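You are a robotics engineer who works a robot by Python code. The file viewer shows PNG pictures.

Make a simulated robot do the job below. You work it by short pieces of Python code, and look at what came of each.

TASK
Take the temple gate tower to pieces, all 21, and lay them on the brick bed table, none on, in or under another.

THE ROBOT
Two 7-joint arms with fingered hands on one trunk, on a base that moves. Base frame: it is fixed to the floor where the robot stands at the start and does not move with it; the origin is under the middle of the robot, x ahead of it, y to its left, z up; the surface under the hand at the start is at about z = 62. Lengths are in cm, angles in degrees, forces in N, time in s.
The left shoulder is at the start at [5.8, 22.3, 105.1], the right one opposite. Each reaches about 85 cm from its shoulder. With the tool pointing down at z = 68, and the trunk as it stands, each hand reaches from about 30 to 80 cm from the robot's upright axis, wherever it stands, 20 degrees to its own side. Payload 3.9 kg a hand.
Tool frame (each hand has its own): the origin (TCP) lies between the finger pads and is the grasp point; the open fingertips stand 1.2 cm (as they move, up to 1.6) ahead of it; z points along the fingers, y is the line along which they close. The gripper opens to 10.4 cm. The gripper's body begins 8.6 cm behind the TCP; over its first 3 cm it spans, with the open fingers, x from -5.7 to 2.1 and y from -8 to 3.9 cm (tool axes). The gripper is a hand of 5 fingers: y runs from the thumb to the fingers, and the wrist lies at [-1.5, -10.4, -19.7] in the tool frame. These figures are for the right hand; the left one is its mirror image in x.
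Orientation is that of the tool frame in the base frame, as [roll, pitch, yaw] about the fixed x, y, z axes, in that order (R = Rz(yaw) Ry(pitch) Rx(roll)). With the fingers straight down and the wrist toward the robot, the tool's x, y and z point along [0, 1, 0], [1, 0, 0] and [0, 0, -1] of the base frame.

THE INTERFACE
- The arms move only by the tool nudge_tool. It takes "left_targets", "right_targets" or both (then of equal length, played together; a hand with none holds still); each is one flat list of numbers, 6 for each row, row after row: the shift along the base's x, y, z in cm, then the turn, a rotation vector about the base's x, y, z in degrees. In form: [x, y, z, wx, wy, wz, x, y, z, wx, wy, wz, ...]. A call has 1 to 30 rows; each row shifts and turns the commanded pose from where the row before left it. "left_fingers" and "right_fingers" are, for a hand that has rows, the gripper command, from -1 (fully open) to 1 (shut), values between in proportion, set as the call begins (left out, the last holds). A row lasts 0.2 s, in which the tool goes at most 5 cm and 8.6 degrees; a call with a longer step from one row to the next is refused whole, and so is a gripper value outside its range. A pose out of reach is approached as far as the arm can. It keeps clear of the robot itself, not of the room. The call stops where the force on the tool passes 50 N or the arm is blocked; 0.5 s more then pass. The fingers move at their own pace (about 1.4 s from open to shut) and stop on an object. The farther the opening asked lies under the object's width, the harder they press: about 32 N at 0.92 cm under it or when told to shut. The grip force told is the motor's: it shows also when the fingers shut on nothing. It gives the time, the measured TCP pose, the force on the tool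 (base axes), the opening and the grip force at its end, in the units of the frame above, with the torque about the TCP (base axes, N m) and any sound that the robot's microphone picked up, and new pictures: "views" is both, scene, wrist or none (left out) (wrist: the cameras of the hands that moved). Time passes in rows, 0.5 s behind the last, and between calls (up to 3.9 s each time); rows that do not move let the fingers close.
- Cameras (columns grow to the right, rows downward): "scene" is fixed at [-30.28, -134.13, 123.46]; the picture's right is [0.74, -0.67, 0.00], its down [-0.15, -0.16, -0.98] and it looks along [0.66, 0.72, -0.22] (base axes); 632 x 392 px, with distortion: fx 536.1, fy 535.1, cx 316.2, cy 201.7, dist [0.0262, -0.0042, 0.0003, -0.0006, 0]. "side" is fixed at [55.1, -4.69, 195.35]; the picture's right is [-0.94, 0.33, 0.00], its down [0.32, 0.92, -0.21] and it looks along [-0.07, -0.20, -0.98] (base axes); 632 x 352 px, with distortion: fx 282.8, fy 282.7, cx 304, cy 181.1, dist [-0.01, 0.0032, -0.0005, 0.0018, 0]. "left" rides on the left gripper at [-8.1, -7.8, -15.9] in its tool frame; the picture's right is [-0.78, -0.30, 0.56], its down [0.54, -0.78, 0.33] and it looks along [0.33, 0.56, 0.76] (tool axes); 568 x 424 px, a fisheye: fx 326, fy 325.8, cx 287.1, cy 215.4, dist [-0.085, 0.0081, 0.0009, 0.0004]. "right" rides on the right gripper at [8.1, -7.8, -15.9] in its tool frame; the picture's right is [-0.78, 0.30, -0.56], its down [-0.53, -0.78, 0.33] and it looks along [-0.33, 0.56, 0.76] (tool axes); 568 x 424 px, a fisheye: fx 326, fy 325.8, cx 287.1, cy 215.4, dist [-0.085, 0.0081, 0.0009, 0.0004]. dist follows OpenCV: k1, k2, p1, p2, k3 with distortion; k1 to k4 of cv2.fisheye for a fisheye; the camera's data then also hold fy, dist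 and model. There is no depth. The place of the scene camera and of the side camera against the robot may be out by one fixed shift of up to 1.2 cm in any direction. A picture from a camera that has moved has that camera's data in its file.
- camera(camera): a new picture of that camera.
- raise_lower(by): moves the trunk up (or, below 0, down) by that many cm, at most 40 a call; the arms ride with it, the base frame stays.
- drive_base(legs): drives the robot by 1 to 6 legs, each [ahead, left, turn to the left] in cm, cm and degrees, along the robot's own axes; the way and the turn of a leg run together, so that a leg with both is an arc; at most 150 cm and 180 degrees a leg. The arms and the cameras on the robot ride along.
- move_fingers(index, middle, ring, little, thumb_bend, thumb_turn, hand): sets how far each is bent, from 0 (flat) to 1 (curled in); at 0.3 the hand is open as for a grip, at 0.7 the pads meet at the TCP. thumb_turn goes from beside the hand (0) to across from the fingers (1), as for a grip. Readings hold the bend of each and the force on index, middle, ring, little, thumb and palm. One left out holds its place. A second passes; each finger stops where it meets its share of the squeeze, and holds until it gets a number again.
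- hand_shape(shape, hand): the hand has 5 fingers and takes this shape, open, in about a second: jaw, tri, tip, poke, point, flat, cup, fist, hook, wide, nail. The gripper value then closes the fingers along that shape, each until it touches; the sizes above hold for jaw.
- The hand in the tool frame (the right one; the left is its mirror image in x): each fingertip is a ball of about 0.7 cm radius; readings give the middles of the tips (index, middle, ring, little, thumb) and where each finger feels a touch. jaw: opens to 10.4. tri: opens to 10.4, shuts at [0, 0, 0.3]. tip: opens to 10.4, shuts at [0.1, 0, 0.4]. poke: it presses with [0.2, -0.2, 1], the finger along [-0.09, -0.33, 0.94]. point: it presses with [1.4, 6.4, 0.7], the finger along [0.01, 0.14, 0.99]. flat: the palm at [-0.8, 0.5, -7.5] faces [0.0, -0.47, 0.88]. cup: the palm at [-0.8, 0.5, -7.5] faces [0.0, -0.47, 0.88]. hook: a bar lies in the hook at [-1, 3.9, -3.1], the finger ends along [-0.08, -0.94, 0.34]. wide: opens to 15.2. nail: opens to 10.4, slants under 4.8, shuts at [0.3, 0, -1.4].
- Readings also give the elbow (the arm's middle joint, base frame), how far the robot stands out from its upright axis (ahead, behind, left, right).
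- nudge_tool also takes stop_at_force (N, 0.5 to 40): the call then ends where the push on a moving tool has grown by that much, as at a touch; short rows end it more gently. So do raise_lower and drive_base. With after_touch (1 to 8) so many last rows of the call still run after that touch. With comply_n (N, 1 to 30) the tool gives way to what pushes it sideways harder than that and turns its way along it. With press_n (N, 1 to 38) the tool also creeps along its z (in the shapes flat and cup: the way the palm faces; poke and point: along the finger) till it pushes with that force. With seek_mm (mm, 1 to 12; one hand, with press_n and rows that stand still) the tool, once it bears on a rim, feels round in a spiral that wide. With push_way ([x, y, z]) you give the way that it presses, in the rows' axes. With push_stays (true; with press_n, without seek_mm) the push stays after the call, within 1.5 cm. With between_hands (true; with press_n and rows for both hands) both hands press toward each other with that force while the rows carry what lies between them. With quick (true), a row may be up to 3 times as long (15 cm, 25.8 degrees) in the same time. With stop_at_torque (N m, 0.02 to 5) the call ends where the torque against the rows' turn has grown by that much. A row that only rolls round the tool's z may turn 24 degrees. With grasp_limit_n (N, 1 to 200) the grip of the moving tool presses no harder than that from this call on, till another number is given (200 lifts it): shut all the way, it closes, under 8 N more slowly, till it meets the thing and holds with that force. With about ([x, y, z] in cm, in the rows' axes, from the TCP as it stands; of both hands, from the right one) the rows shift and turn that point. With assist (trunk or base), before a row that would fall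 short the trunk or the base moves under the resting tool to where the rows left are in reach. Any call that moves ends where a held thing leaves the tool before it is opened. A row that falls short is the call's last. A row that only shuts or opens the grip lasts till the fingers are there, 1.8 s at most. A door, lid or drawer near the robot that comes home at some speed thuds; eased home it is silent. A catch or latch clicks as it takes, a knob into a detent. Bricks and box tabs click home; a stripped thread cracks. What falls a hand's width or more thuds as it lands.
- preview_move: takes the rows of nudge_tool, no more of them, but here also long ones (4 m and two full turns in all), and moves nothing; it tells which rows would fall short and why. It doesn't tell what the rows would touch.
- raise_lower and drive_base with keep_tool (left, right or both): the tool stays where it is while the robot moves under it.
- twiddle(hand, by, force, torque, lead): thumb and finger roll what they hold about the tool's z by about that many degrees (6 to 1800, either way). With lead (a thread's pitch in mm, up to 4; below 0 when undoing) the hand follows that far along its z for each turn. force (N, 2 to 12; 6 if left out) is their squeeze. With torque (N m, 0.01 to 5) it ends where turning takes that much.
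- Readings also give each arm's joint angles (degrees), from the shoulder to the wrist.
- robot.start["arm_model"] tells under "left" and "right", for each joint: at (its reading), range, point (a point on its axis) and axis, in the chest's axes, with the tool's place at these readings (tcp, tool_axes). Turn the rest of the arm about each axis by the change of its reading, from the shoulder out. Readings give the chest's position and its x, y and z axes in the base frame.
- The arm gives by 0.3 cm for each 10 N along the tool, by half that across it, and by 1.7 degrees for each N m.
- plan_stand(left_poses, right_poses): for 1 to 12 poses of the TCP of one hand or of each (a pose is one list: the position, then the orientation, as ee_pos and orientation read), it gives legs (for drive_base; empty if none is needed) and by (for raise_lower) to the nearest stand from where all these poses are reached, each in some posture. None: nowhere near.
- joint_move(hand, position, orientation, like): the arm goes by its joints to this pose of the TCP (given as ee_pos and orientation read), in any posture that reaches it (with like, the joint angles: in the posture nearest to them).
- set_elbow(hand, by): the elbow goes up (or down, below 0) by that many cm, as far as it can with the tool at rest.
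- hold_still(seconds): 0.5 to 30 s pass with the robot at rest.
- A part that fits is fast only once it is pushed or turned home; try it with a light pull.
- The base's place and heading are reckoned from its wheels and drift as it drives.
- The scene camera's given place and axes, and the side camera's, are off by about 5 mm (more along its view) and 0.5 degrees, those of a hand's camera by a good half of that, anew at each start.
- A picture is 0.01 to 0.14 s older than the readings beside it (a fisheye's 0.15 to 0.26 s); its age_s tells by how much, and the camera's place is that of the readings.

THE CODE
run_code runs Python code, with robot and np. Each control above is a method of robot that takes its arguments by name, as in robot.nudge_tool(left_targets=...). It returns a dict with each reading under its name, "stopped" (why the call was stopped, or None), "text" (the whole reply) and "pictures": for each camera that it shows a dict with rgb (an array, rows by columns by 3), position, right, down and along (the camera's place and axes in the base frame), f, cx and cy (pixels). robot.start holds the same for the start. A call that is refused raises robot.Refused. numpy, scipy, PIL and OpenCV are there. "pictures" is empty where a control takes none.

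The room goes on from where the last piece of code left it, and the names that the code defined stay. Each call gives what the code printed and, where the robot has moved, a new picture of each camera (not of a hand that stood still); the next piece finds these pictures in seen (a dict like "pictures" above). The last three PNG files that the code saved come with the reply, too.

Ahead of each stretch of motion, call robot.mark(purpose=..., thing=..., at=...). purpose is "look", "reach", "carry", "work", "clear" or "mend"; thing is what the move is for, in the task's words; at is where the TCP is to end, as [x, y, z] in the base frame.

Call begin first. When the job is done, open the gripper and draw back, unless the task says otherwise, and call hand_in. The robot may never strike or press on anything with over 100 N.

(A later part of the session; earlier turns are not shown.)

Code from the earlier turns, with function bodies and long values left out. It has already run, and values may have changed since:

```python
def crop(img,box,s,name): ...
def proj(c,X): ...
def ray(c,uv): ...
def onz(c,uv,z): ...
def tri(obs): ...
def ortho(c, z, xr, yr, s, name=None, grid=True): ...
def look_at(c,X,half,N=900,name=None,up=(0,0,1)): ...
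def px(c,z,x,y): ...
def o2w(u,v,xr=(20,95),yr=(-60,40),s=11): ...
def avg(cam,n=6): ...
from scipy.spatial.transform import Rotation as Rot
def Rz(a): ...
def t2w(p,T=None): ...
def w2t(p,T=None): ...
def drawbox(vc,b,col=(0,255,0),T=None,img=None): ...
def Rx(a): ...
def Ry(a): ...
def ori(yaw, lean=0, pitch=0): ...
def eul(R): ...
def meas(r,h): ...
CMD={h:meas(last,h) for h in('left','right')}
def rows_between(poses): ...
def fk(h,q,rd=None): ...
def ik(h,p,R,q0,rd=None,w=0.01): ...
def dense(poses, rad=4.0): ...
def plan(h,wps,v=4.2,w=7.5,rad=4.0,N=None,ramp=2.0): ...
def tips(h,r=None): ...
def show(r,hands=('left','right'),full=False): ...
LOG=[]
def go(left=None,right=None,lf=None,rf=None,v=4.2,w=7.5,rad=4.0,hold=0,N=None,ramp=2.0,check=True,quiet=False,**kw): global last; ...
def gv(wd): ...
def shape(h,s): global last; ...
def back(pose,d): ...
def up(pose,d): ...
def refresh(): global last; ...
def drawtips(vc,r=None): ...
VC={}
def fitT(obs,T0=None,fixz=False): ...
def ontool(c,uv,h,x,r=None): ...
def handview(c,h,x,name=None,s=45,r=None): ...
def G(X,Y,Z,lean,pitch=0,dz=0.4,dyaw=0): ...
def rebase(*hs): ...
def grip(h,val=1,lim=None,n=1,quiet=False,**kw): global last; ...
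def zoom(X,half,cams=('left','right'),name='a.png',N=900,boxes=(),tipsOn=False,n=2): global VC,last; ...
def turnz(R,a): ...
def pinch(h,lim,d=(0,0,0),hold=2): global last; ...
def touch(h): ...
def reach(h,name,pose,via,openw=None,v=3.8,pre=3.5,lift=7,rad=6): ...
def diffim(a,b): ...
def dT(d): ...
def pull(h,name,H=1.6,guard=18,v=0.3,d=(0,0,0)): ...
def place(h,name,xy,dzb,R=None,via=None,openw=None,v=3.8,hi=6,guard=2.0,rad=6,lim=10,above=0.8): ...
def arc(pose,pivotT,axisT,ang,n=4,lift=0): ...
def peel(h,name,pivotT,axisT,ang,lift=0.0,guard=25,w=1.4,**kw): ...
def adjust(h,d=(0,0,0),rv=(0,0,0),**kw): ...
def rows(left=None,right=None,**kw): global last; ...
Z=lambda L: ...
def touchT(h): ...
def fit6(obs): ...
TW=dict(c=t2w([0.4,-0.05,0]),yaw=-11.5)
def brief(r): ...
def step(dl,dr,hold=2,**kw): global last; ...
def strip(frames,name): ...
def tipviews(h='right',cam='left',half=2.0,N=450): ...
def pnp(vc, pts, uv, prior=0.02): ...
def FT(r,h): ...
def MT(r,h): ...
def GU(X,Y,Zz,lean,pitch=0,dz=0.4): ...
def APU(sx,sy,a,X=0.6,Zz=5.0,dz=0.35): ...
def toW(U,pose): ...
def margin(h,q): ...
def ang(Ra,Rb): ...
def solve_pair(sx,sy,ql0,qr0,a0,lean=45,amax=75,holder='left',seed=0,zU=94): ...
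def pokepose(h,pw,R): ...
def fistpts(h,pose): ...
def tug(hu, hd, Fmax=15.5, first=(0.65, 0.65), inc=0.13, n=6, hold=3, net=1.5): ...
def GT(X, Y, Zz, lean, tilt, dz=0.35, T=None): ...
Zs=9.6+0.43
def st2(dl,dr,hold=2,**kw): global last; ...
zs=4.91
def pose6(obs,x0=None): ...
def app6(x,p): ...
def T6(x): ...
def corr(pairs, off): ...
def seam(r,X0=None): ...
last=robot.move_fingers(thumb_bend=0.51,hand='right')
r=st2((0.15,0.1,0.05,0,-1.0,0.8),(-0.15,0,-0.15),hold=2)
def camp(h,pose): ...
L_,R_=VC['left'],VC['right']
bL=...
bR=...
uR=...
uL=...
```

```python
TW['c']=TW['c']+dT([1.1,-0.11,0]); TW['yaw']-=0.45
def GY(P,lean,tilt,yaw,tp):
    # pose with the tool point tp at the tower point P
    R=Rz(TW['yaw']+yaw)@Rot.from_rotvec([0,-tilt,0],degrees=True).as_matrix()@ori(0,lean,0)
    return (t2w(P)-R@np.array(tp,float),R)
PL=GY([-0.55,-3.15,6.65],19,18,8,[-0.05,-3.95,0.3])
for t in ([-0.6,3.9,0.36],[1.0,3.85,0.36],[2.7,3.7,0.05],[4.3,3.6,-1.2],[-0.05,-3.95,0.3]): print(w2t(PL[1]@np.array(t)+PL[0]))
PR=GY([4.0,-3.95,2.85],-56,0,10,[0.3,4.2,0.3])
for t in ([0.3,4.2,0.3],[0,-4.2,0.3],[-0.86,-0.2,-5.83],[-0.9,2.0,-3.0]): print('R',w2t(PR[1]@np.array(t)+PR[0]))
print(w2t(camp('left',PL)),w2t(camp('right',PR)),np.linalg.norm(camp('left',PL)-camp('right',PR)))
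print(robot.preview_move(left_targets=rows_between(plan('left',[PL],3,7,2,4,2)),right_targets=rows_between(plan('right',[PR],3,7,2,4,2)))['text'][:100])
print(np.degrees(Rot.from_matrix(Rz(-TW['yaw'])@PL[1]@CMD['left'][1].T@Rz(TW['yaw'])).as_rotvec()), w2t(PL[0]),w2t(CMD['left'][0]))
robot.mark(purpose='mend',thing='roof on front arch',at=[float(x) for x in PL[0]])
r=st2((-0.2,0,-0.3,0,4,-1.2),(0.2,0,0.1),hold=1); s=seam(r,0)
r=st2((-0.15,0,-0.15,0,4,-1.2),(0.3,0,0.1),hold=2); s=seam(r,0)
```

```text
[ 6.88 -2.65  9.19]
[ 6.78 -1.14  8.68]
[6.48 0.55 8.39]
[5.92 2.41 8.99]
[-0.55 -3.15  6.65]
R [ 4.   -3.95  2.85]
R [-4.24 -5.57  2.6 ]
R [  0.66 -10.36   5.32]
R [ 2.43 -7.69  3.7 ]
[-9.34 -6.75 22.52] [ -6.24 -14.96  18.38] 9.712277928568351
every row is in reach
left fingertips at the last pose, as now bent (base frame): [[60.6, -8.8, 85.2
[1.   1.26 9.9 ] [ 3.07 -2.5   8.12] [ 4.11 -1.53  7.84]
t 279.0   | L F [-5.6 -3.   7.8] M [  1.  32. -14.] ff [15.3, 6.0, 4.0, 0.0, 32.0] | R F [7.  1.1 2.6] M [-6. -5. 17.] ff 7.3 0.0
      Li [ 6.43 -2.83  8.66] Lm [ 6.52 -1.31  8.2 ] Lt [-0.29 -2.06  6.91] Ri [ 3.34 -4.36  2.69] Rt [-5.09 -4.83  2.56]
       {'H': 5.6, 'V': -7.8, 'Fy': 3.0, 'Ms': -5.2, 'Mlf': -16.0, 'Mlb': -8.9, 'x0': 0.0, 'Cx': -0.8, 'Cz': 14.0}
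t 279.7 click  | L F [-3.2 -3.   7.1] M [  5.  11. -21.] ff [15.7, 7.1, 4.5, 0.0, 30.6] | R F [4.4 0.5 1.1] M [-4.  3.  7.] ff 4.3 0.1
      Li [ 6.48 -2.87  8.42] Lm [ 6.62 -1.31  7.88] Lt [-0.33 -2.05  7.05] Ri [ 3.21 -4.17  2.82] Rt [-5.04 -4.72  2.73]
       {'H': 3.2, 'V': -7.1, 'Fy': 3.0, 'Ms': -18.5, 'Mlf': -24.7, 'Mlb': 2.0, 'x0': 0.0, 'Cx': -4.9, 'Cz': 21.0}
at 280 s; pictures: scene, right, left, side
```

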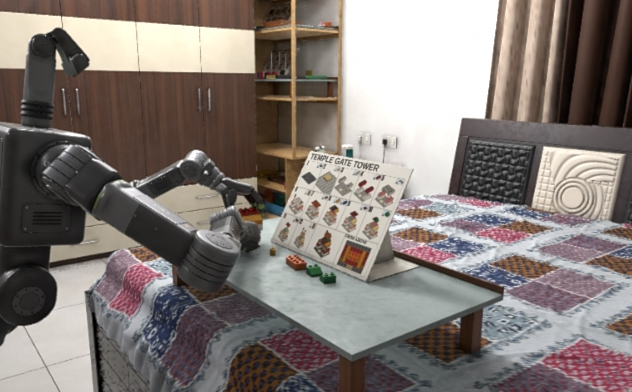

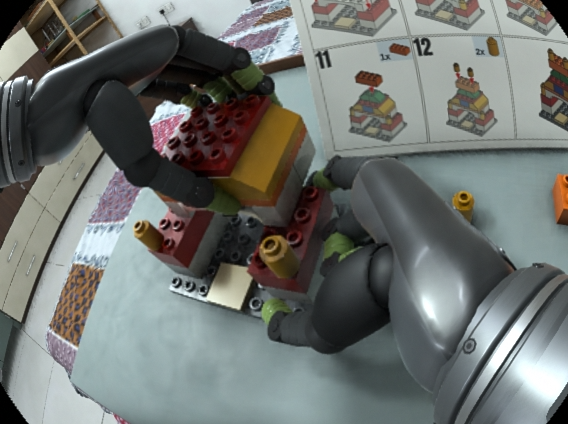

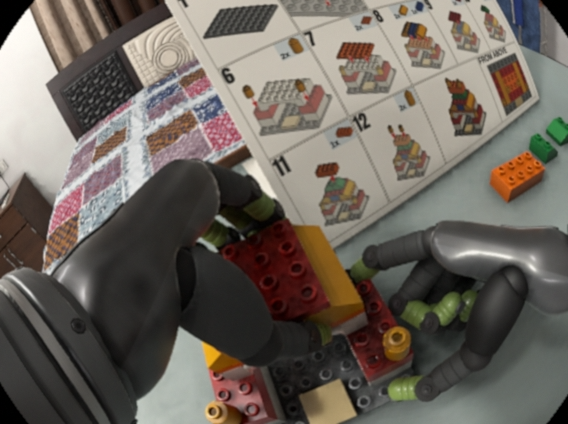

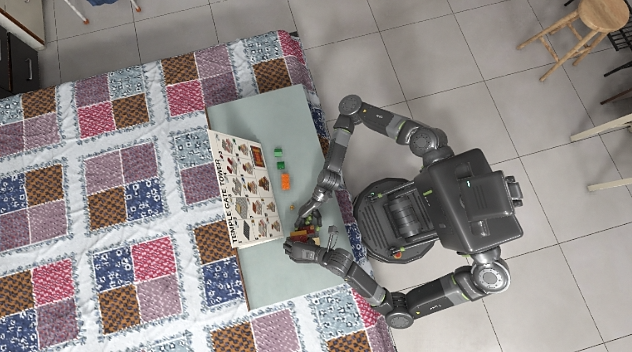

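```python
PL=GY([-0.55,-2.85,6.72],15,17.5,4,[-0.05,-3.95,0.3])
for t in ([-0.6,3.9,0.36],[1.0,3.85,0.36],[2.7,3.7,0.05],[4.3,3.6,-1.2],[-0.05,-3.95,0.3]): print(w2t(PL[1]@np.array(t)+PL[0]))
PL=(PL[0]+dT([0.15,0,-0.1]),PL[1])
PR=GY([4.0,-4.05,2.7],-56,0,10,[0.3,4.2,0.3])
print(np.linalg.norm(camp('left',PL)-camp('right',PR)))
r=st2((-0.25,-0.15,0.3),(0.3,0,0),hold=2,left_fingers=gv(8.3),right_fingers=-1.0)
r=go(left=[PL],right=[PR],N=4,hold=1)
show(last,full=True)
zoom(t2w([1.8,-2,5.5]),7.5,name='a.png',N=900,n=3,tipsOn=True,boxes=['rR','rL'])
```

```text
[ 6.93 -2.87  9.16]
[ 6.9  -1.33  8.75]
[6.68 0.38 8.57]
[6.22 2.22 9.3 ]
[-0.55 -2.85  6.72]
9.473657818409814
t 280.7   | L F [-2.1  0.4  1.8] M [3. 3. 0.] ff [0.0, 0.0, 0.0, 0.0, 0.1] | R F [ 2.7 -0.6  1.1] M [-2. -2. -1.] ff 0.5 0.0
      Li [ 7.66 -2.89  8.54] Lm [ 7.74 -1.3   7.89] Lt [-1.35 -1.75  6.7 ] Ri [ 2.85 -4.15  2.14] Rt [-8.32 -4.82  3.32]
L p [57.92 -7.89 84.38] T [ 3.2  -2.5   8.13] err [-0.07 -0.02  0.06] [ 0.4  0.1 -0.4] F [0.7, 0.3, -0.3] M [-0.02, 0.02, -0.02] w 8.24 g 0.1 ff [0.1, 0.1, 0.0, 0.0, 0.0, 0.0]
R p [54.29 -9.31 79.32] T [-0.08 -4.61  3.07] err [0.1  0.57 0.45] [ 0.3 -1.2  1.2] F [-1.1, 0.5, -0.2] M [0.04, -0.01, 0.0] w 9.66 g 0.1 ff [0.3, 0.1, 0.1, 0.1, 0.0, 0.0]
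L p [57.92 -7.89 84.38] T [ 3.2  -2.5   8.13] err [-0.07 -0.02  0.06] [ 0.4  0.1 -0.4] F [0.7, 0.3, -0.3] M [-0.02, 0.02, -0.02] w 8.24 g 0.1 ff [0.1, 0.1, 0.0, 0.0, 0.0, 0.0]
   tipsT [[7.93, -2.85, 9.24], [8.0, -1.23, 9.05], [7.95, 0.44, 8.83], [7.39, 2.14, 9.87], [-1.33, -2.87, 6.41]] q [62.9, 9.4, -56.4, 100.3, 14.3, -76.7, 60.4]
R p [54.29 -9.31 79.32] T [-0.08 -4.61  3.07] err [0.1  0.57 0.45] [ 0.3 -1.2  1.2] F [-1.1, 0.5, -0.2] M [0.04, -0.01, 0.0] w 9.66 g 0.1 ff [0.3, 0.1, 0.1, 0.1, 0.0, 0.0]
   tipsT [[5.71, -3.21, 3.11], [0.39, -9.04, 4.91], [0.39, -10.56, 4.04], [0.54, -11.86, 3.5], [-5.89, -5.68, 2.96]] q [63.7, 55.2, -73.2, 106.2, -119.6, 18.4, -105.7]
at 286 s; pictures: scene, right, left, side, a.png
```

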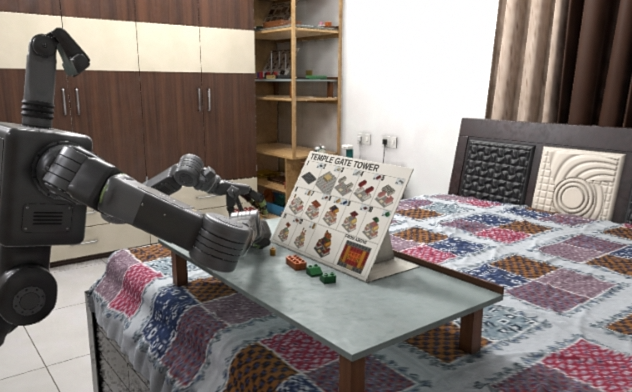

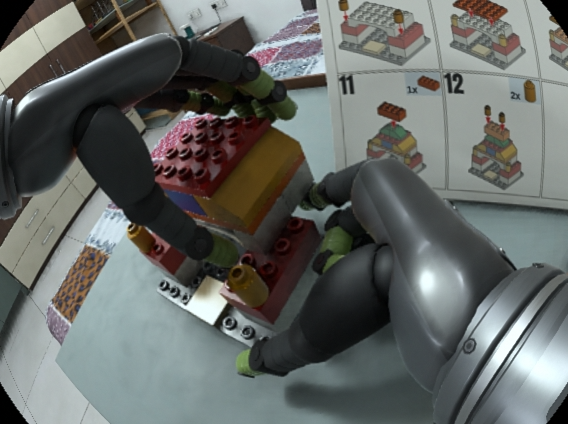

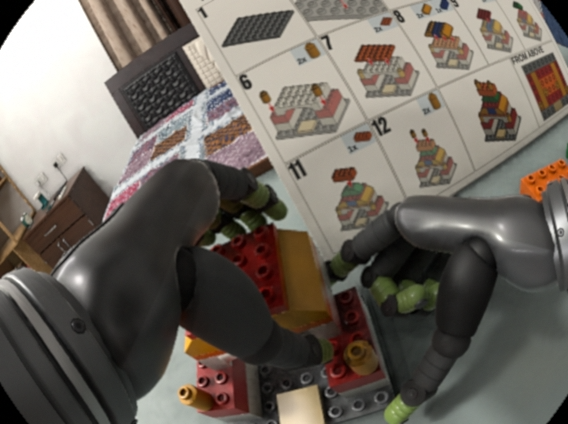

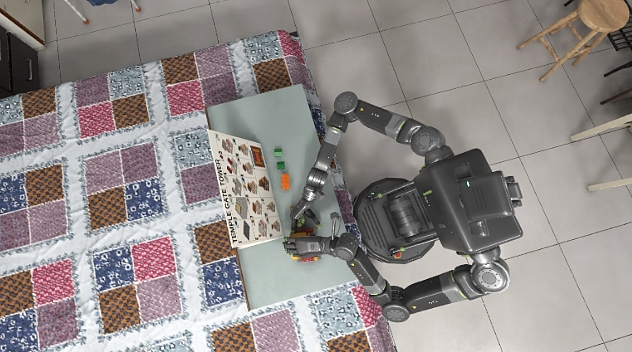

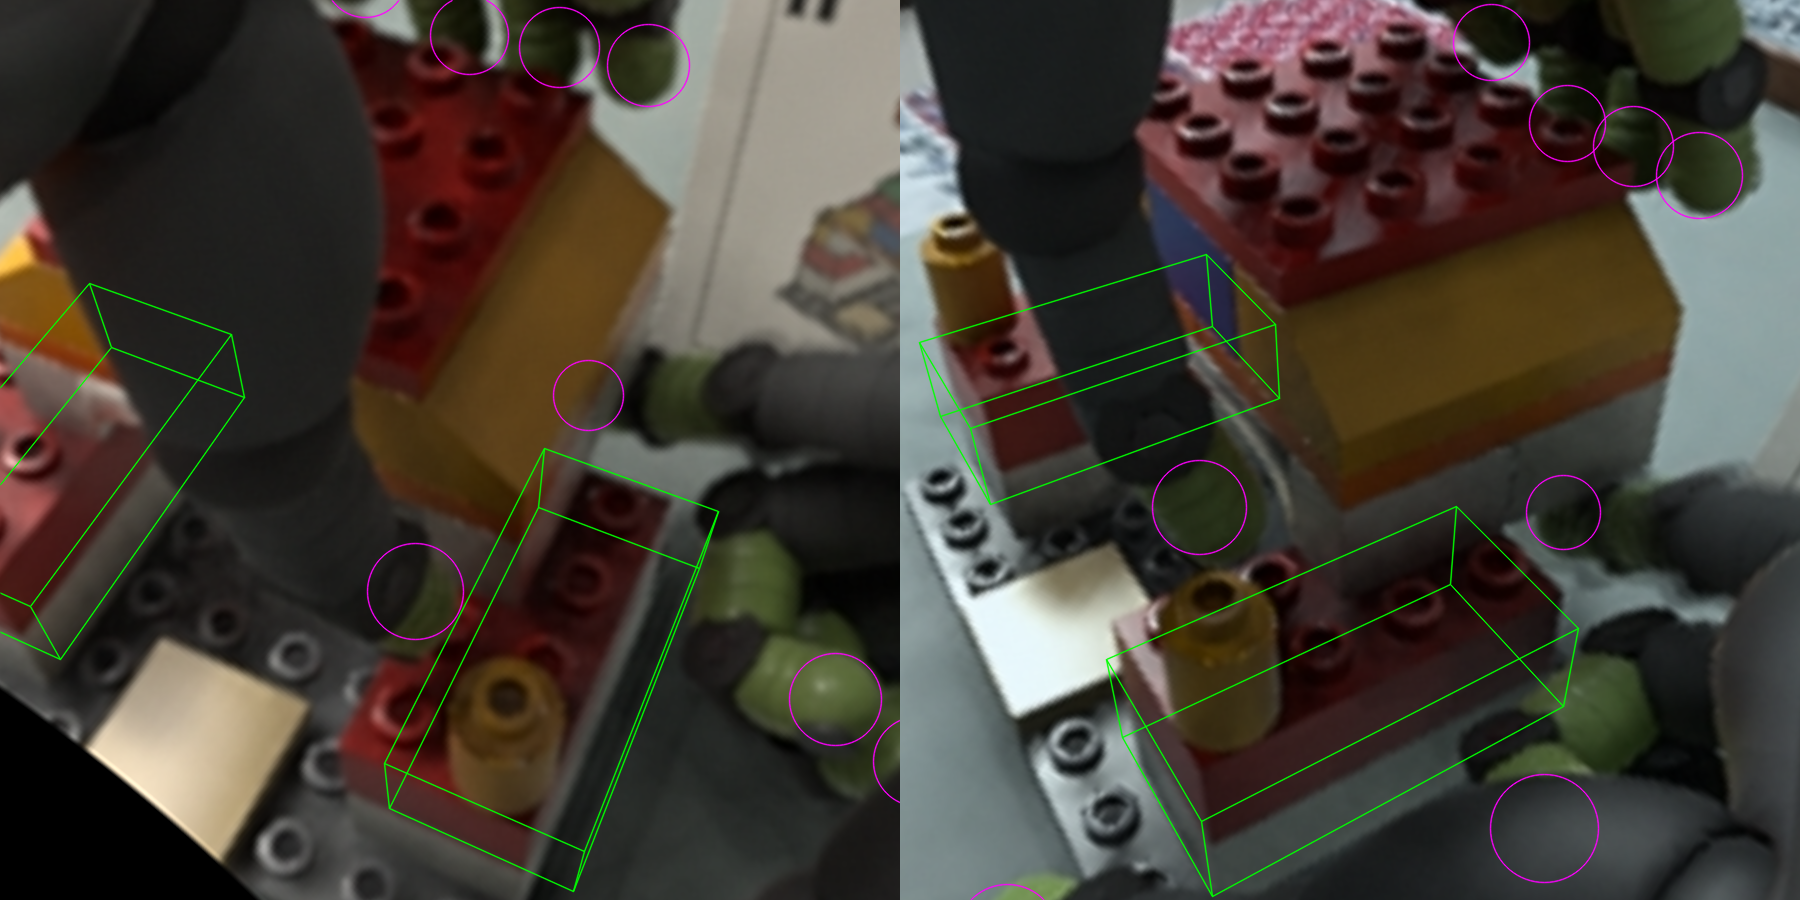

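```python
L_,R_=VC['left'],VC['right']
bL=[(L_,[-2.4,-4,zs],(402,706)),(L_,[2.4,-5.6,zs],(617,502)),(L_,[0.8,-5.6,zs],(583,578)),(L_,[-2.4,-5.6,6.83],(508,697)),(L_,[-0.8,4,zs],(32,450)),(L_,[-1.6,-1.6,1.28],(308,706)),(L_,[-1.6,1.6,1.28],(163,638)),(L_,[-4.8,-1.6,1.28],(220,858)),(L_,[-4.0,-2.4,1.07],(284,847))]
bR=[(R_,[-2.4,-5.6,6.83],(312,593)),(R_,[-0.8,-5.6,zs],(420,644)),(R_,[0.8,-5.6,zs],(512,603)),(R_,[2.4,-5.6,zs],(600,564)),(R_,[-2.4,5.6,6.83],(57,226)),(R_,[-2.4,4,zs],(105,354)),(R_,[-0.8,-4,zs],(372,570)),(R_,[-4.8,-1.6,1.28],(115,716)),(R_,[-4.8,1.6,1.28],(70,600)),(R_,[-1.6,1.6,1.28],(214,542))]
uR=[(R_,[0.8,-2.4,Zs],(402,211)),(R_,[2.4,-2.4,Zs],(492,184)),(R_,[4.0,-2.4,Zs],(583,157)),(R_,[5.6,-2.4,Zs],(667,130)),(R_,[0.8,-0.8,Zs],(348,168)),(R_,[0.8,0.8,Zs],(303,128)),(R_,[0.8,2.4,Zs],(261,94)),(R_,[5.6,2.4,Zs],(502,37)),(R_,[0,-4.8,6.4],(442,512)),(R_,[6.4,-4.8,6.4],(770,376))]
uL=[(L_,[0.8,-2.4,Zs],(391,298)),(L_,[2.4,-2.4,Zs],(440,220)),(L_,[4.0,-2.4,Zs],(490,149)),(L_,[4.0,-0.8,Zs],(393,122)),(L_,[5.6,-0.8,Zs],(435,60))]
for nm,b in(('L',bL+uL),('R',bR+uR),('both',bL+bR+uL+uR)):
    xb,eb=pose6(b); print(nm,xb.round(2),round(eb,1))
print(touchT('right'))
```

```text
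L [-0.05  0.76  0.04 -0.21  0.1  -0.54] 2.0
R [ 0.48  0.69 -0.08 -0.4  -0.42 -0.82] 2.5
both [ 0.28  0.8  -0.18 -0.37  0.44 -0.6 ] 8.4
[array([ 5.47, -4.13,  4.66]), None, None, None, None]
at 286 s; pictures: none, as the robot has not moved
```

```python
TW['c']=TW['c']+dT([0.2,0.73,0]); TW['yaw']-=0.65
r=st2((0.15,0.68,0.05,0,0,-0.65),(0.35,0.15,-0.5),hold=1)
r=st2((0,0,0),(0,0,0),hold=6,left_fingers=1.0,right_fingers=gv(7.2),grasp_limit_n=9); s=seam(r,0)
show(last,full=True); print(touchT('left'),touchT('right'))
zoom(t2w([1.8,-2,5.5]),7.5,name='a.png',N=900,n=3,tipsOn=True,boxes=['rR','rL'])
```

```text
t 288.7   | L F [-0.3  0.6  0.9] M [ 0. -1. -2.] ff [0.0, 0.1, 0.0, 0.0, 0.1] | R F [0.  0.4 0.2] M [ 2. -2. -1.] ff 0.0 0.0
      Li [ 7.95 -2.83  9.22] Lm [ 8.01 -1.21  9.02] Lt [-1.31 -2.9   6.36] Ri [ 5.95 -4.22  2.44] Rt [-5.55 -6.69  2.35]
t 291.7   | L F [ 0.1 -0.1  0.8] M [1. 7. 1.] ff [4.8, 2.0, 1.3, 0.2, 8.6] | R F [-0.1 -0.  -0.1] M [-2.  2. -1.] ff 0.0 0.0
      Li [ 6.59 -2.92  8.98] Lm [ 6.66 -1.27  8.68] Lt [-0.9  -2.89  6.77] Ri [ 4.19 -4.27  2.22] Rt [-4.24 -6.2   2.13]
       {'H': -0.1, 'V': -0.8, 'Fy': 0.1, 'Ms': 5.1, 'Mlf': 5.4, 'Mlb': -7.9, 'x0': 0.0, 'Cx': -0.5, 'Cz': -1.0}
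L p [58.11 -7.2  84.43] T [ 3.08 -2.48  8.18] err [-0.17  0.04  0.06] [ 0.1 -0.   0. ] F [-0.4, -0.7, 0.6] M [0.02, 0.07, 0.01] w 6.06 g 9.2 ff [4.8, 2.0, 1.3, 0.2, 8.6, 0.1]
   tipsT [[6.59, -2.92, 8.98], [6.66, -1.27, 8.68], [6.58, 0.53, 8.56], [6.87, 2.26, 9.45], [-0.9, -2.89, 6.77]] q [63.2, 11.0, -56.5, 100.6, 15.7, -75.5, 60.2]
R p [54.6  -9.52 78.63] T [ 0.13 -5.48  2.38] err [0.04 0.29 0.26] [ 0.3 -1.3  1.2] F [0.4, -0.4, -0.2] M [-0.02, 0.02, -0.01] w 7.22 g 0.1 ff [0.0, 0.0, 0.0, 0.0, 0.0, 0.0]
   tipsT [[4.19, -4.27, 2.22], [0.64, -9.91, 4.21], [0.67, -11.53, 3.36], [0.84, -12.73, 2.81], [-4.24, -6.2, 2.13]] q [63.7, 54.5, -74.0, 104.8, -118.8, 17.4, -106.9]
[array([ 6.12, -2.97,  9.21]), array([ 6.  , -1.24,  8.63]), array([6.01, 0.4 , 8.55]), None, array([-0.25, -2.95,  6.57])] [None, None, None, None, None]
at 292 s; pictures: scene, right, left, side, a.png
```

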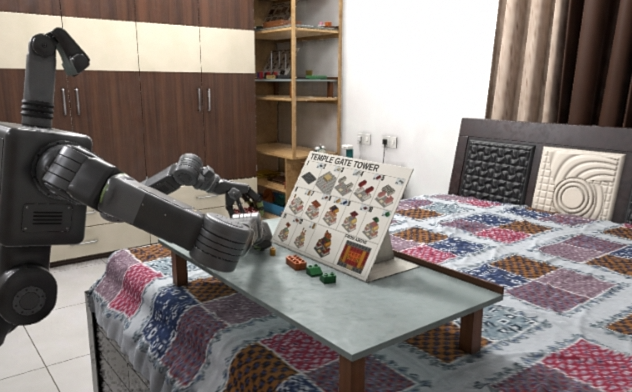

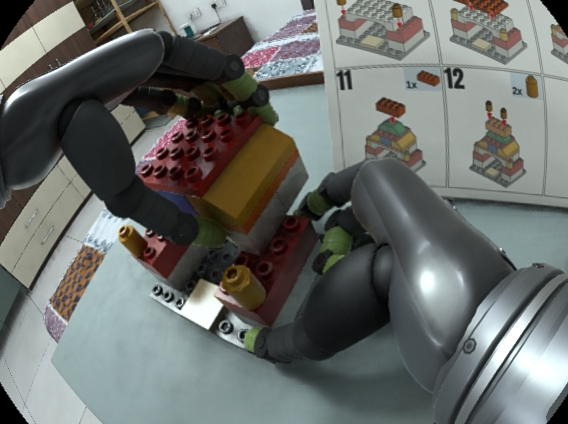

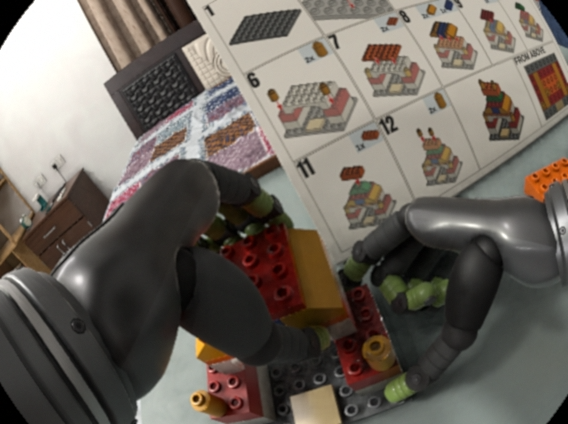

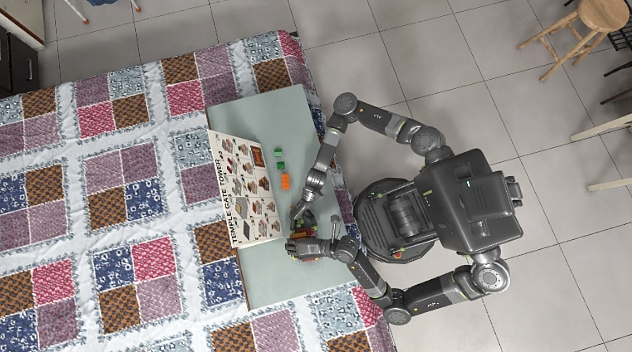

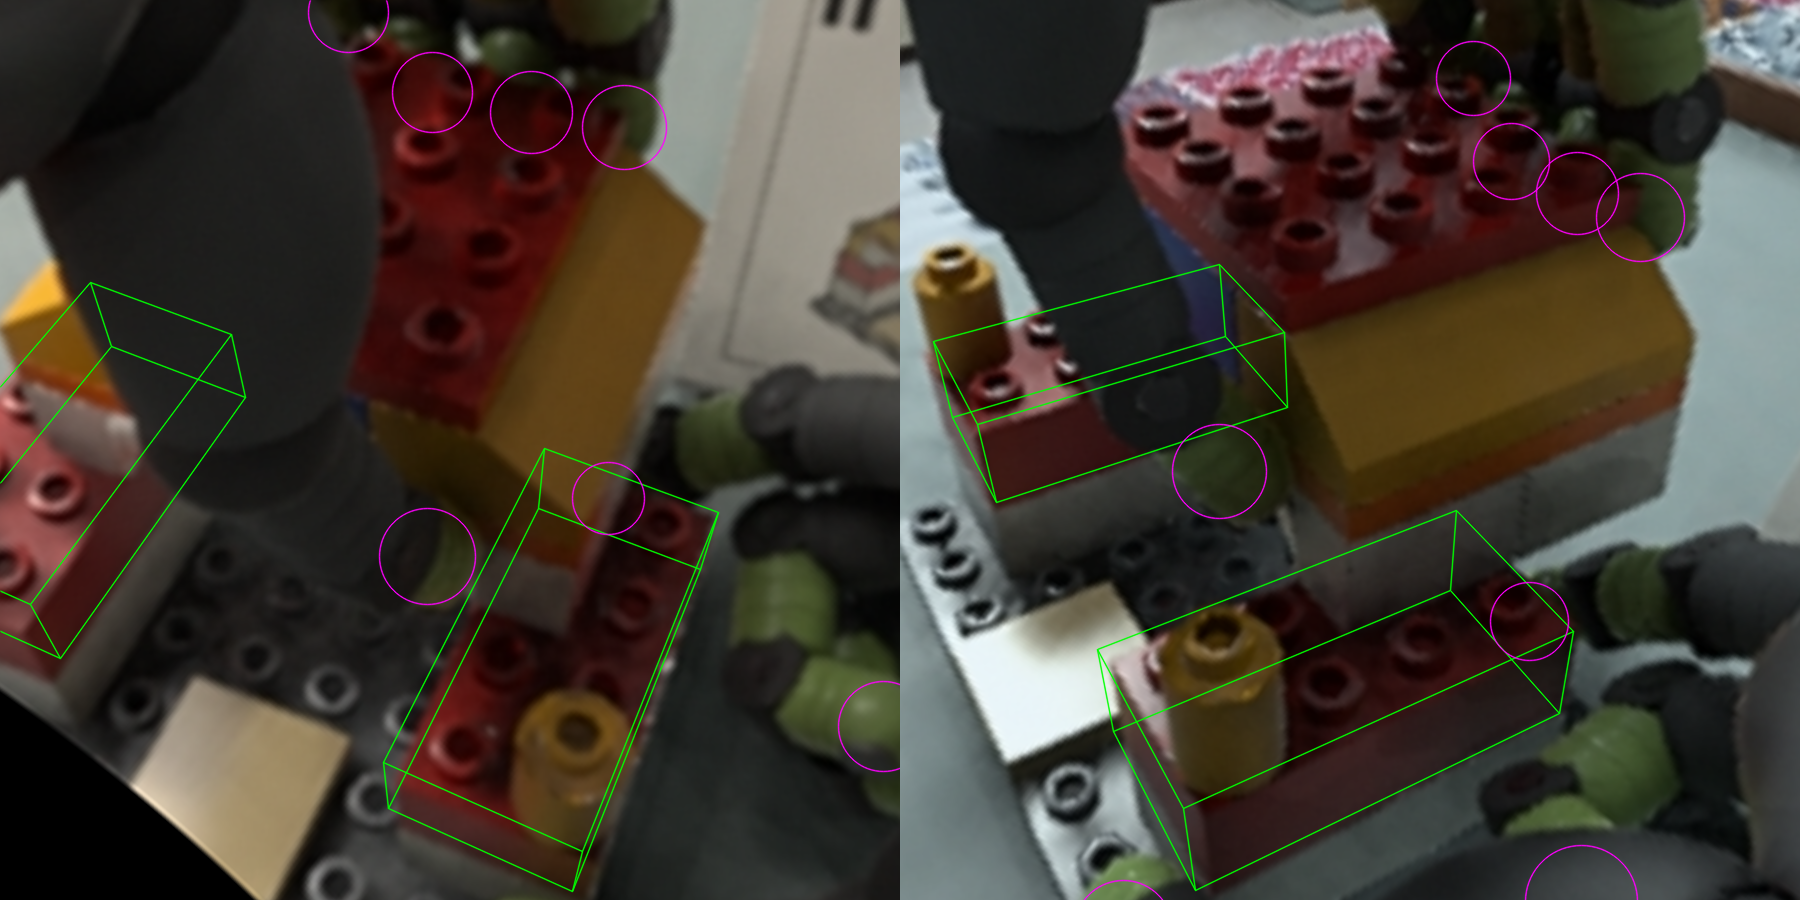

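```python
TW['c']=TW['c']+dT([-0.3,0,0])
robot.mark(purpose='work',thing='roof on front arch',at=[float(x) for x in CMD['left'][0]+dT([1.0,0,0.3])])
r=st2((0.1,0,-0.15),(-0.75,0.3,0.62),hold=2); s=seam(r,0); print(touchT('right'))
r=st2((0.35,0,-0.1),(-0.35,0,0),hold=3,left_fingers=1.0,grasp_limit_n=20); s=seam(r,0); print(touchT('right'))
```

```text
t 292.8   | L F [-1.4  0.2  2.3] M [1. 8. 4.] ff [4.5, 1.8, 1.2, 0.3, 9.1] | R F [ 0.9 -0.6 -0.6] M [ 0.  3. -2.] ff 1.6 0.0
      Li [ 7.06 -2.91  8.89] Lm [ 7.14 -1.26  8.58] Lt [-0.43 -2.87  6.66] Ri [ 3.9  -3.86  2.91] Rt [-4.67 -5.77  2.88]
       {'H': 1.4, 'V': -2.3, 'Fy': -0.2, 'Ms': -2.1, 'Mlf': -4.9, 'Mlb': -2.5, 'x0': 0.0, 'Cx': -1.3, 'Cz': -4.0}
[array([ 3.25, -3.87,  2.9 ]), None, None, None, None]
t 294.2   | L F [-5.2  0.1  5.2] M [  1.  31. -10.] ff [9.2, 4.3, 2.5, 1.2, 22.3] | R F [ 4.9 -0.2 -1.8] M [ -3.  10. -12.] ff 6.9 0.1
      Li [ 7.18 -2.94  8.98] Lm [ 7.09 -1.28  8.5 ] Lt [-0.24 -2.77  6.63] Ri [ 3.93 -3.9   2.94] Rt [-4.85 -5.79  2.82]
       {'H': 5.2, 'V': -5.2, 'Fy': -0.1, 'Ms': 2.3, 'Mlf': -7.8, 'Mlb': -8.8, 'x0': 0.0, 'Cx': -0.6, 'Cz': 10.0}
[array([ 3.56, -3.92,  2.88]), None, None, None, None]
at 294 s; pictures: scene, right, left, side
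```

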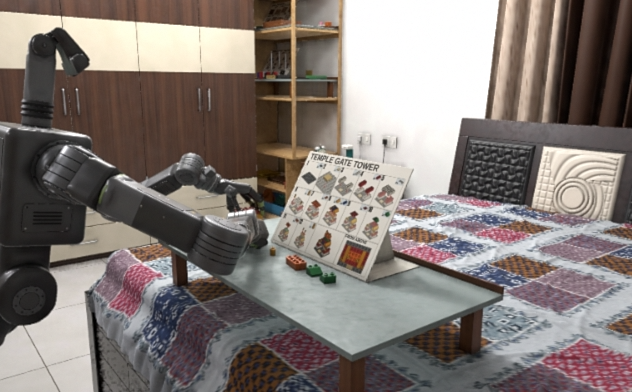

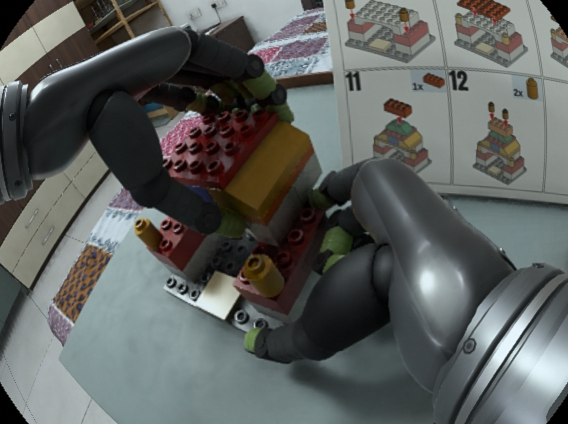

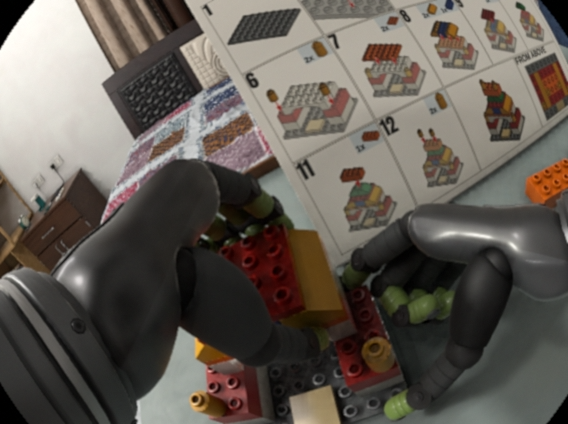

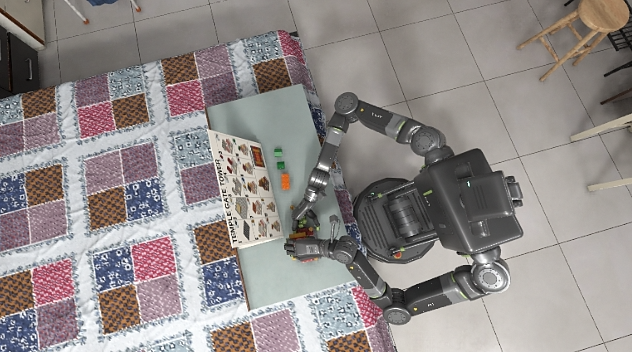

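```python
r=st2((0.45,0,0),(-0.65,0,0),hold=3,left_fingers=1.0,grasp_limit_n=200); s=seam(r,0.1); print(touchT('right'))
if s['Mlb']<5 and not r.get('heard'):
    dth=-0.7 if s['Mlf']<0 else 0
    r=st2((0.35,0,0,0,dth,0),(-0.55,0,0),hold=2); s=seam(r,0.1); print(touchT('right'))
```

```text
t 295.5   | L F [-12.7   0.9   6.9] M [  4.  57. -16.] ff [12.9, 5.9, 3.5, 0.0, 36.3] | R F [13.1  0.7 -2. ] M [ -0.  11. -15.] ff 15.7 0.1
      Li [ 7.01 -3.22  8.73] Lm [ 7.11 -1.49  8.54] Lt [-0.06 -2.93  6.72] Ri [ 3.88 -4.15  3.02] Rt [-5.1  -6.08  2.75]
       {'H': 12.7, 'V': -6.9, 'Fy': -0.9, 'Ms': 8.5, 'Mlf': -15.8, 'Mlb': -6.2, 'x0': 0.1, 'Cx': -4.2, 'Cz': 16.0}
[array([ 3.67, -4.19,  2.9 ]), None, None, None, None]
t 296.6   | L F [-19.6   0.4   9.6] M [  0.  86. -29.] ff [12.6, 5.8, 3.6, 0.4, 42.5] | R F [21.2  0.4 -3.5] M [ -1.  15. -20.] ff 22.9 0.1
      Li [ 7.   -3.27  8.85] Lm [ 7.14 -1.69  8.55] Lt [-0.09 -3.07  6.7 ] Ri [ 3.53 -4.3   3.02] Rt [-5.47 -6.15  2.75]
       {'H': 19.6, 'V': -9.6, 'Fy': -0.4, 'Ms': 12.3, 'Mlf': -25.3, 'Mlb': -5.4, 'x0': 0.1, 'Cx': -0.1, 'Cz': 29.0}
[array([ 3.27, -4.31,  2.9 ]), None, None, None, None]
at 297 s; pictures: scene, right, left, side
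```

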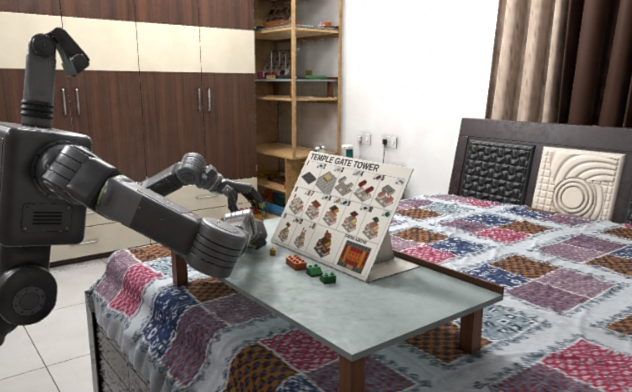

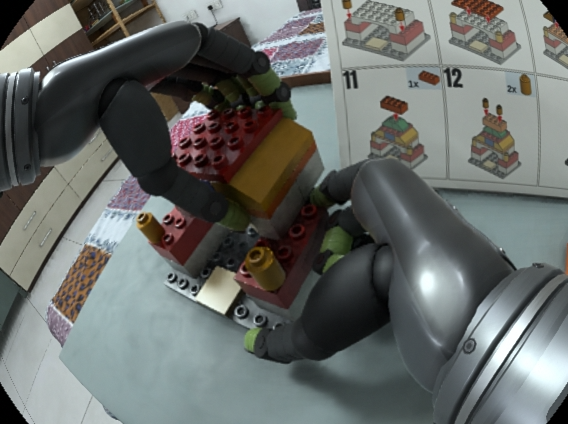

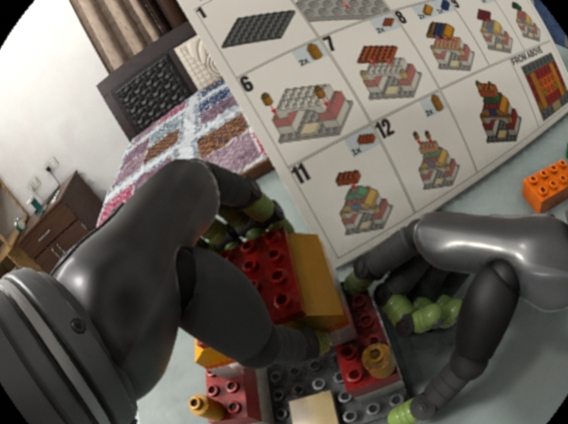

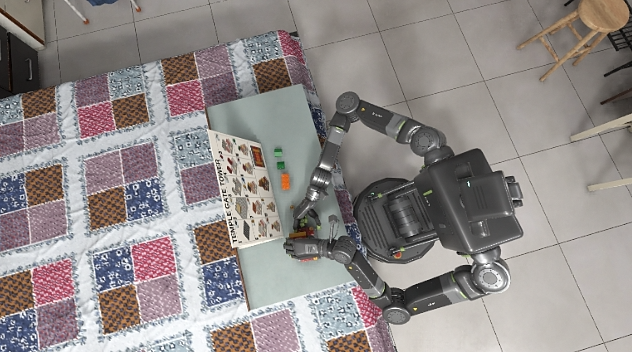

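```python
for k in range(4):
    dH=np.clip((min(s['Ms']+20,60)-2)/1.92-s['H'],0,3.5)
    if k==0: dH=2.5
    if s['H']>25: dH=0
    dz=0.15 if s['V']<-6 else 0.05
    r=st2((0.06*dH,0,dz,0,-1.0,0),(-0.07*dH,0,0),hold=2); s=seam(r,0.1)
    if r.get('heard') or r['stopped'] or s['Mlf']>11: break
zoom(t2w([2.5,-4.8,5.6]),4,name='a.png',N=900,n=3)
```

```text
t 297.3   | L F [-22.5   0.9   6.9] M [  1.  99. -34.] ff [12.8, 5.7, 3.4, 0.1, 44.4] | R F [23.6  0.1 -3.5] M [ -2.  11. -22.] ff 23.9 0.0
      Li [ 7.02 -3.31  8.91] Lm [ 7.16 -1.73  8.62] Lt [-0.14 -3.13  6.69] Ri [ 3.49 -4.34  3.01] Rt [-5.51 -6.2   2.73]
       {'H': 22.5, 'V': -6.9, 'Fy': -0.9, 'Ms': 30.0, 'Mlf': -13.2, 'Mlb': -8.9, 'x0': 0.1, 'Cx': -1.4, 'Cz': 34.0}
t 298.1 pop, pop  | L F [-23.8  -0.5   7. ] M [  0. 120. -44.] ff [12.9, 5.6, 3.4, 0.1, 45.8] | R F [26.   1.2 -2.6] M [ -0.  11. -24.] ff 25.9 0.1
      Li [ 7.11 -3.38  9.21] Lm [ 7.2  -1.8   8.95] Lt [-0.01 -3.23  6.87] Ri [ 3.49 -4.37  2.93] Rt [-5.71 -6.03  2.82]
       {'H': 23.8, 'V': -7.0, 'Fy': 0.5, 'Ms': 40.4, 'Mlf': -5.4, 'Mlb': -17.1, 'x0': 0.1, 'Cx': -0.1, 'Cz': 44.0}
at 298 s; pictures: scene, side, a.png
```

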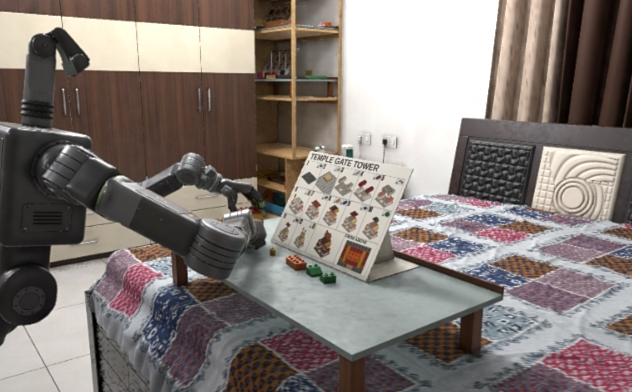

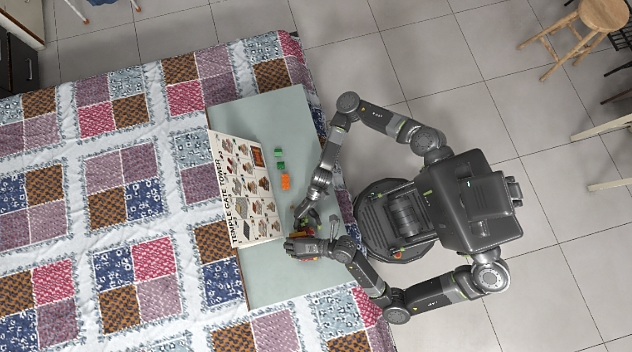

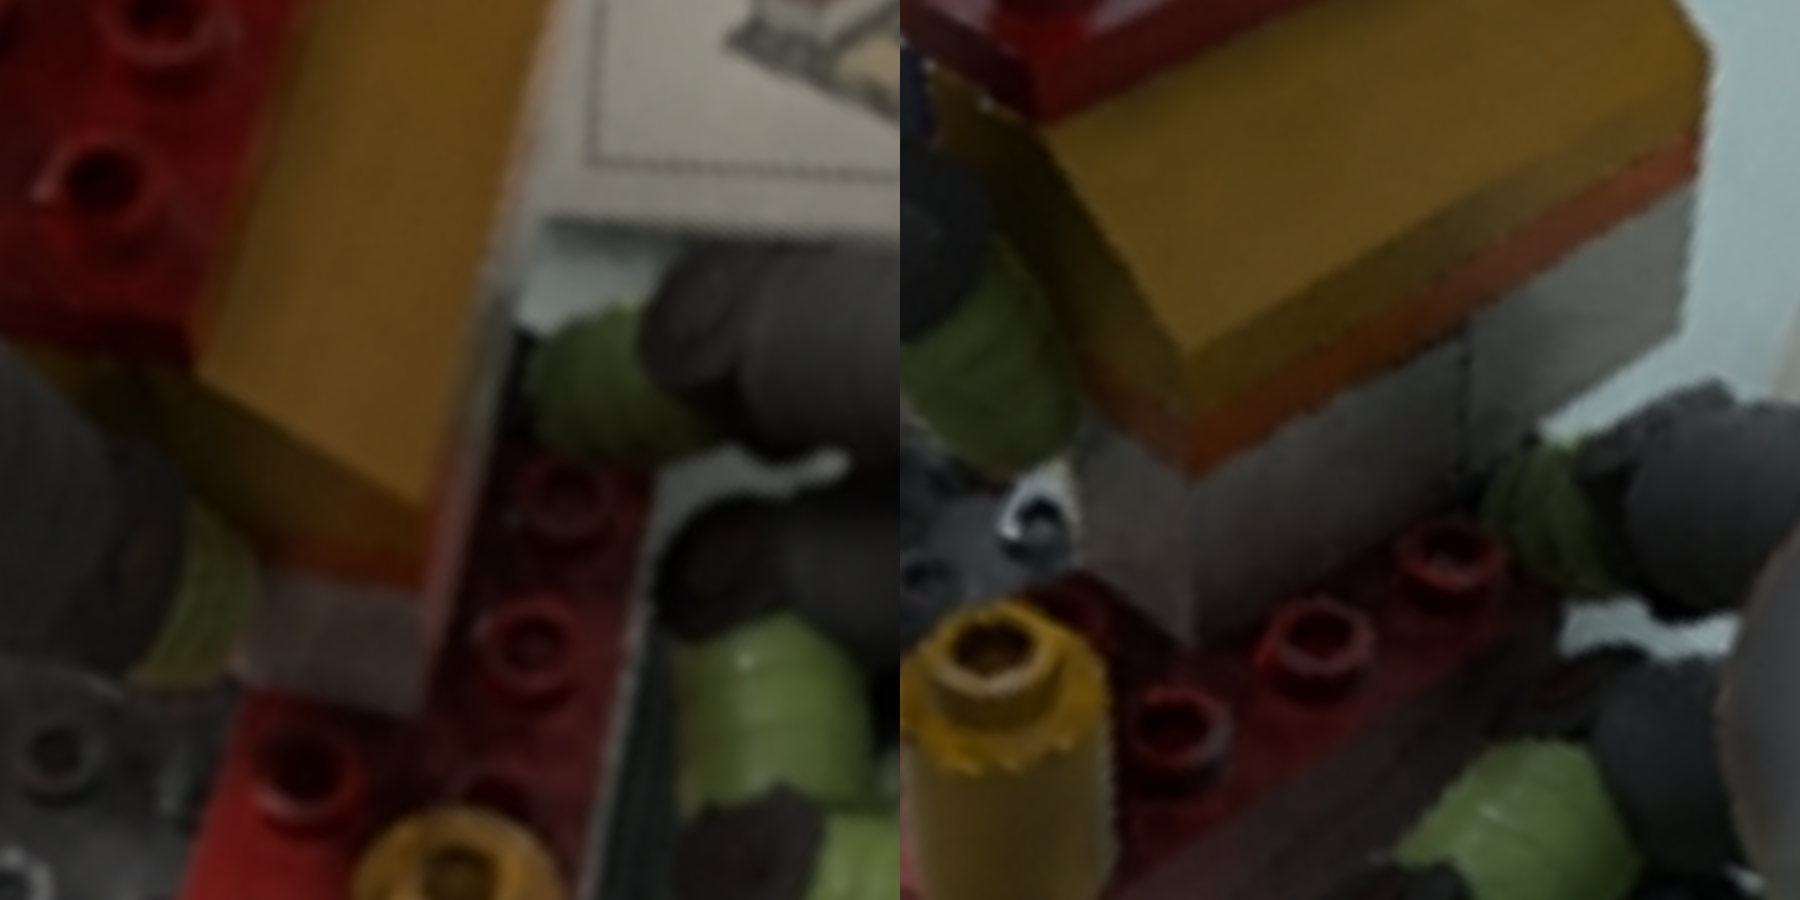

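```python
for k in range(3):
    dH=np.clip((s['Ms']-6)/1.92-s['H'],-4,2)
    r=st2((0.06*dH-0.03,0,0.07,0,-1.0,0),(-0.075*dH,0,0),hold=2); s=seam(r,0.1)
    if r.get('heard') or r['stopped'] or s['Ms']<25: break
zoom(t2w([2.5,-4.8,5.6]),4,name='a.png',N=900,n=3)
```

```text
t 298.9   | L F [-19.8  -0.5   5.2] M [  1. 103. -31.] ff [12.9, 5.8, 3.4, 0.1, 42.5] | R F [21.3 -0.5 -2.3] M [ -6.   8. -29.] ff 21.8 0.1
      Li [ 6.83 -3.31  9.14] Lm [ 6.93 -1.73  8.88] Lt [-0.24 -3.12  6.66] Ri [ 3.45 -4.47  2.99] Rt [-5.5  -6.18  2.83]
       {'H': 19.8, 'V': -5.2, 'Fy': 0.5, 'Ms': 43.9, 'Mlf': 5.7, 'Mlb': -22.5, 'x0': 0.1, 'Cx': -0.5, 'Cz': 31.0}
t 299.6   | L F [-21.2  -0.5   5.3] M [  1. 102. -33.] ff [13.0, 5.7, 3.5, 0.1, 42.9] | R F [21.8 -0.  -3. ] M [ -2.  11. -25.] ff 21.9 0.1
      Li [ 6.78 -3.29  9.24] Lm [ 6.89 -1.71  8.98] Lt [-0.25 -3.11  6.64] Ri [ 3.51 -4.47  3.06] Rt [-5.46 -6.18  2.81]
       {'H': 21.2, 'V': -5.3, 'Fy': 0.5, 'Ms': 39.1, 'Mlf': -1.6, 'Mlb': -15.3, 'x0': 0.1, 'Cx': -0.7, 'Cz': 33.0}
t 300.3   | L F [-19.3   0.    4.2] M [ -2. 102. -34.] ff [13.0, 5.8, 3.5, 0.2, 41.6] | R F [20.1 -0.  -1.9] M [  2.  14. -27.] ff 20.0 0.0
      Li [ 6.67 -3.44  9.23] Lm [ 6.78 -1.86  8.98] Lt [-0.31 -3.27  6.48] Ri [ 3.3  -4.31  2.89] Rt [-5.49 -6.08  2.7 ]
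       {'H': 19.3, 'V': -4.2, 'Fy': -0.0, 'Ms': 48.2, 'Mlf': 11.1, 'Mlb': -24.5, 'x0': 0.1, 'Cx': 2.2, 'Cz': 34.0}
at 300 s; pictures: scene, right, left, side, a.png
```

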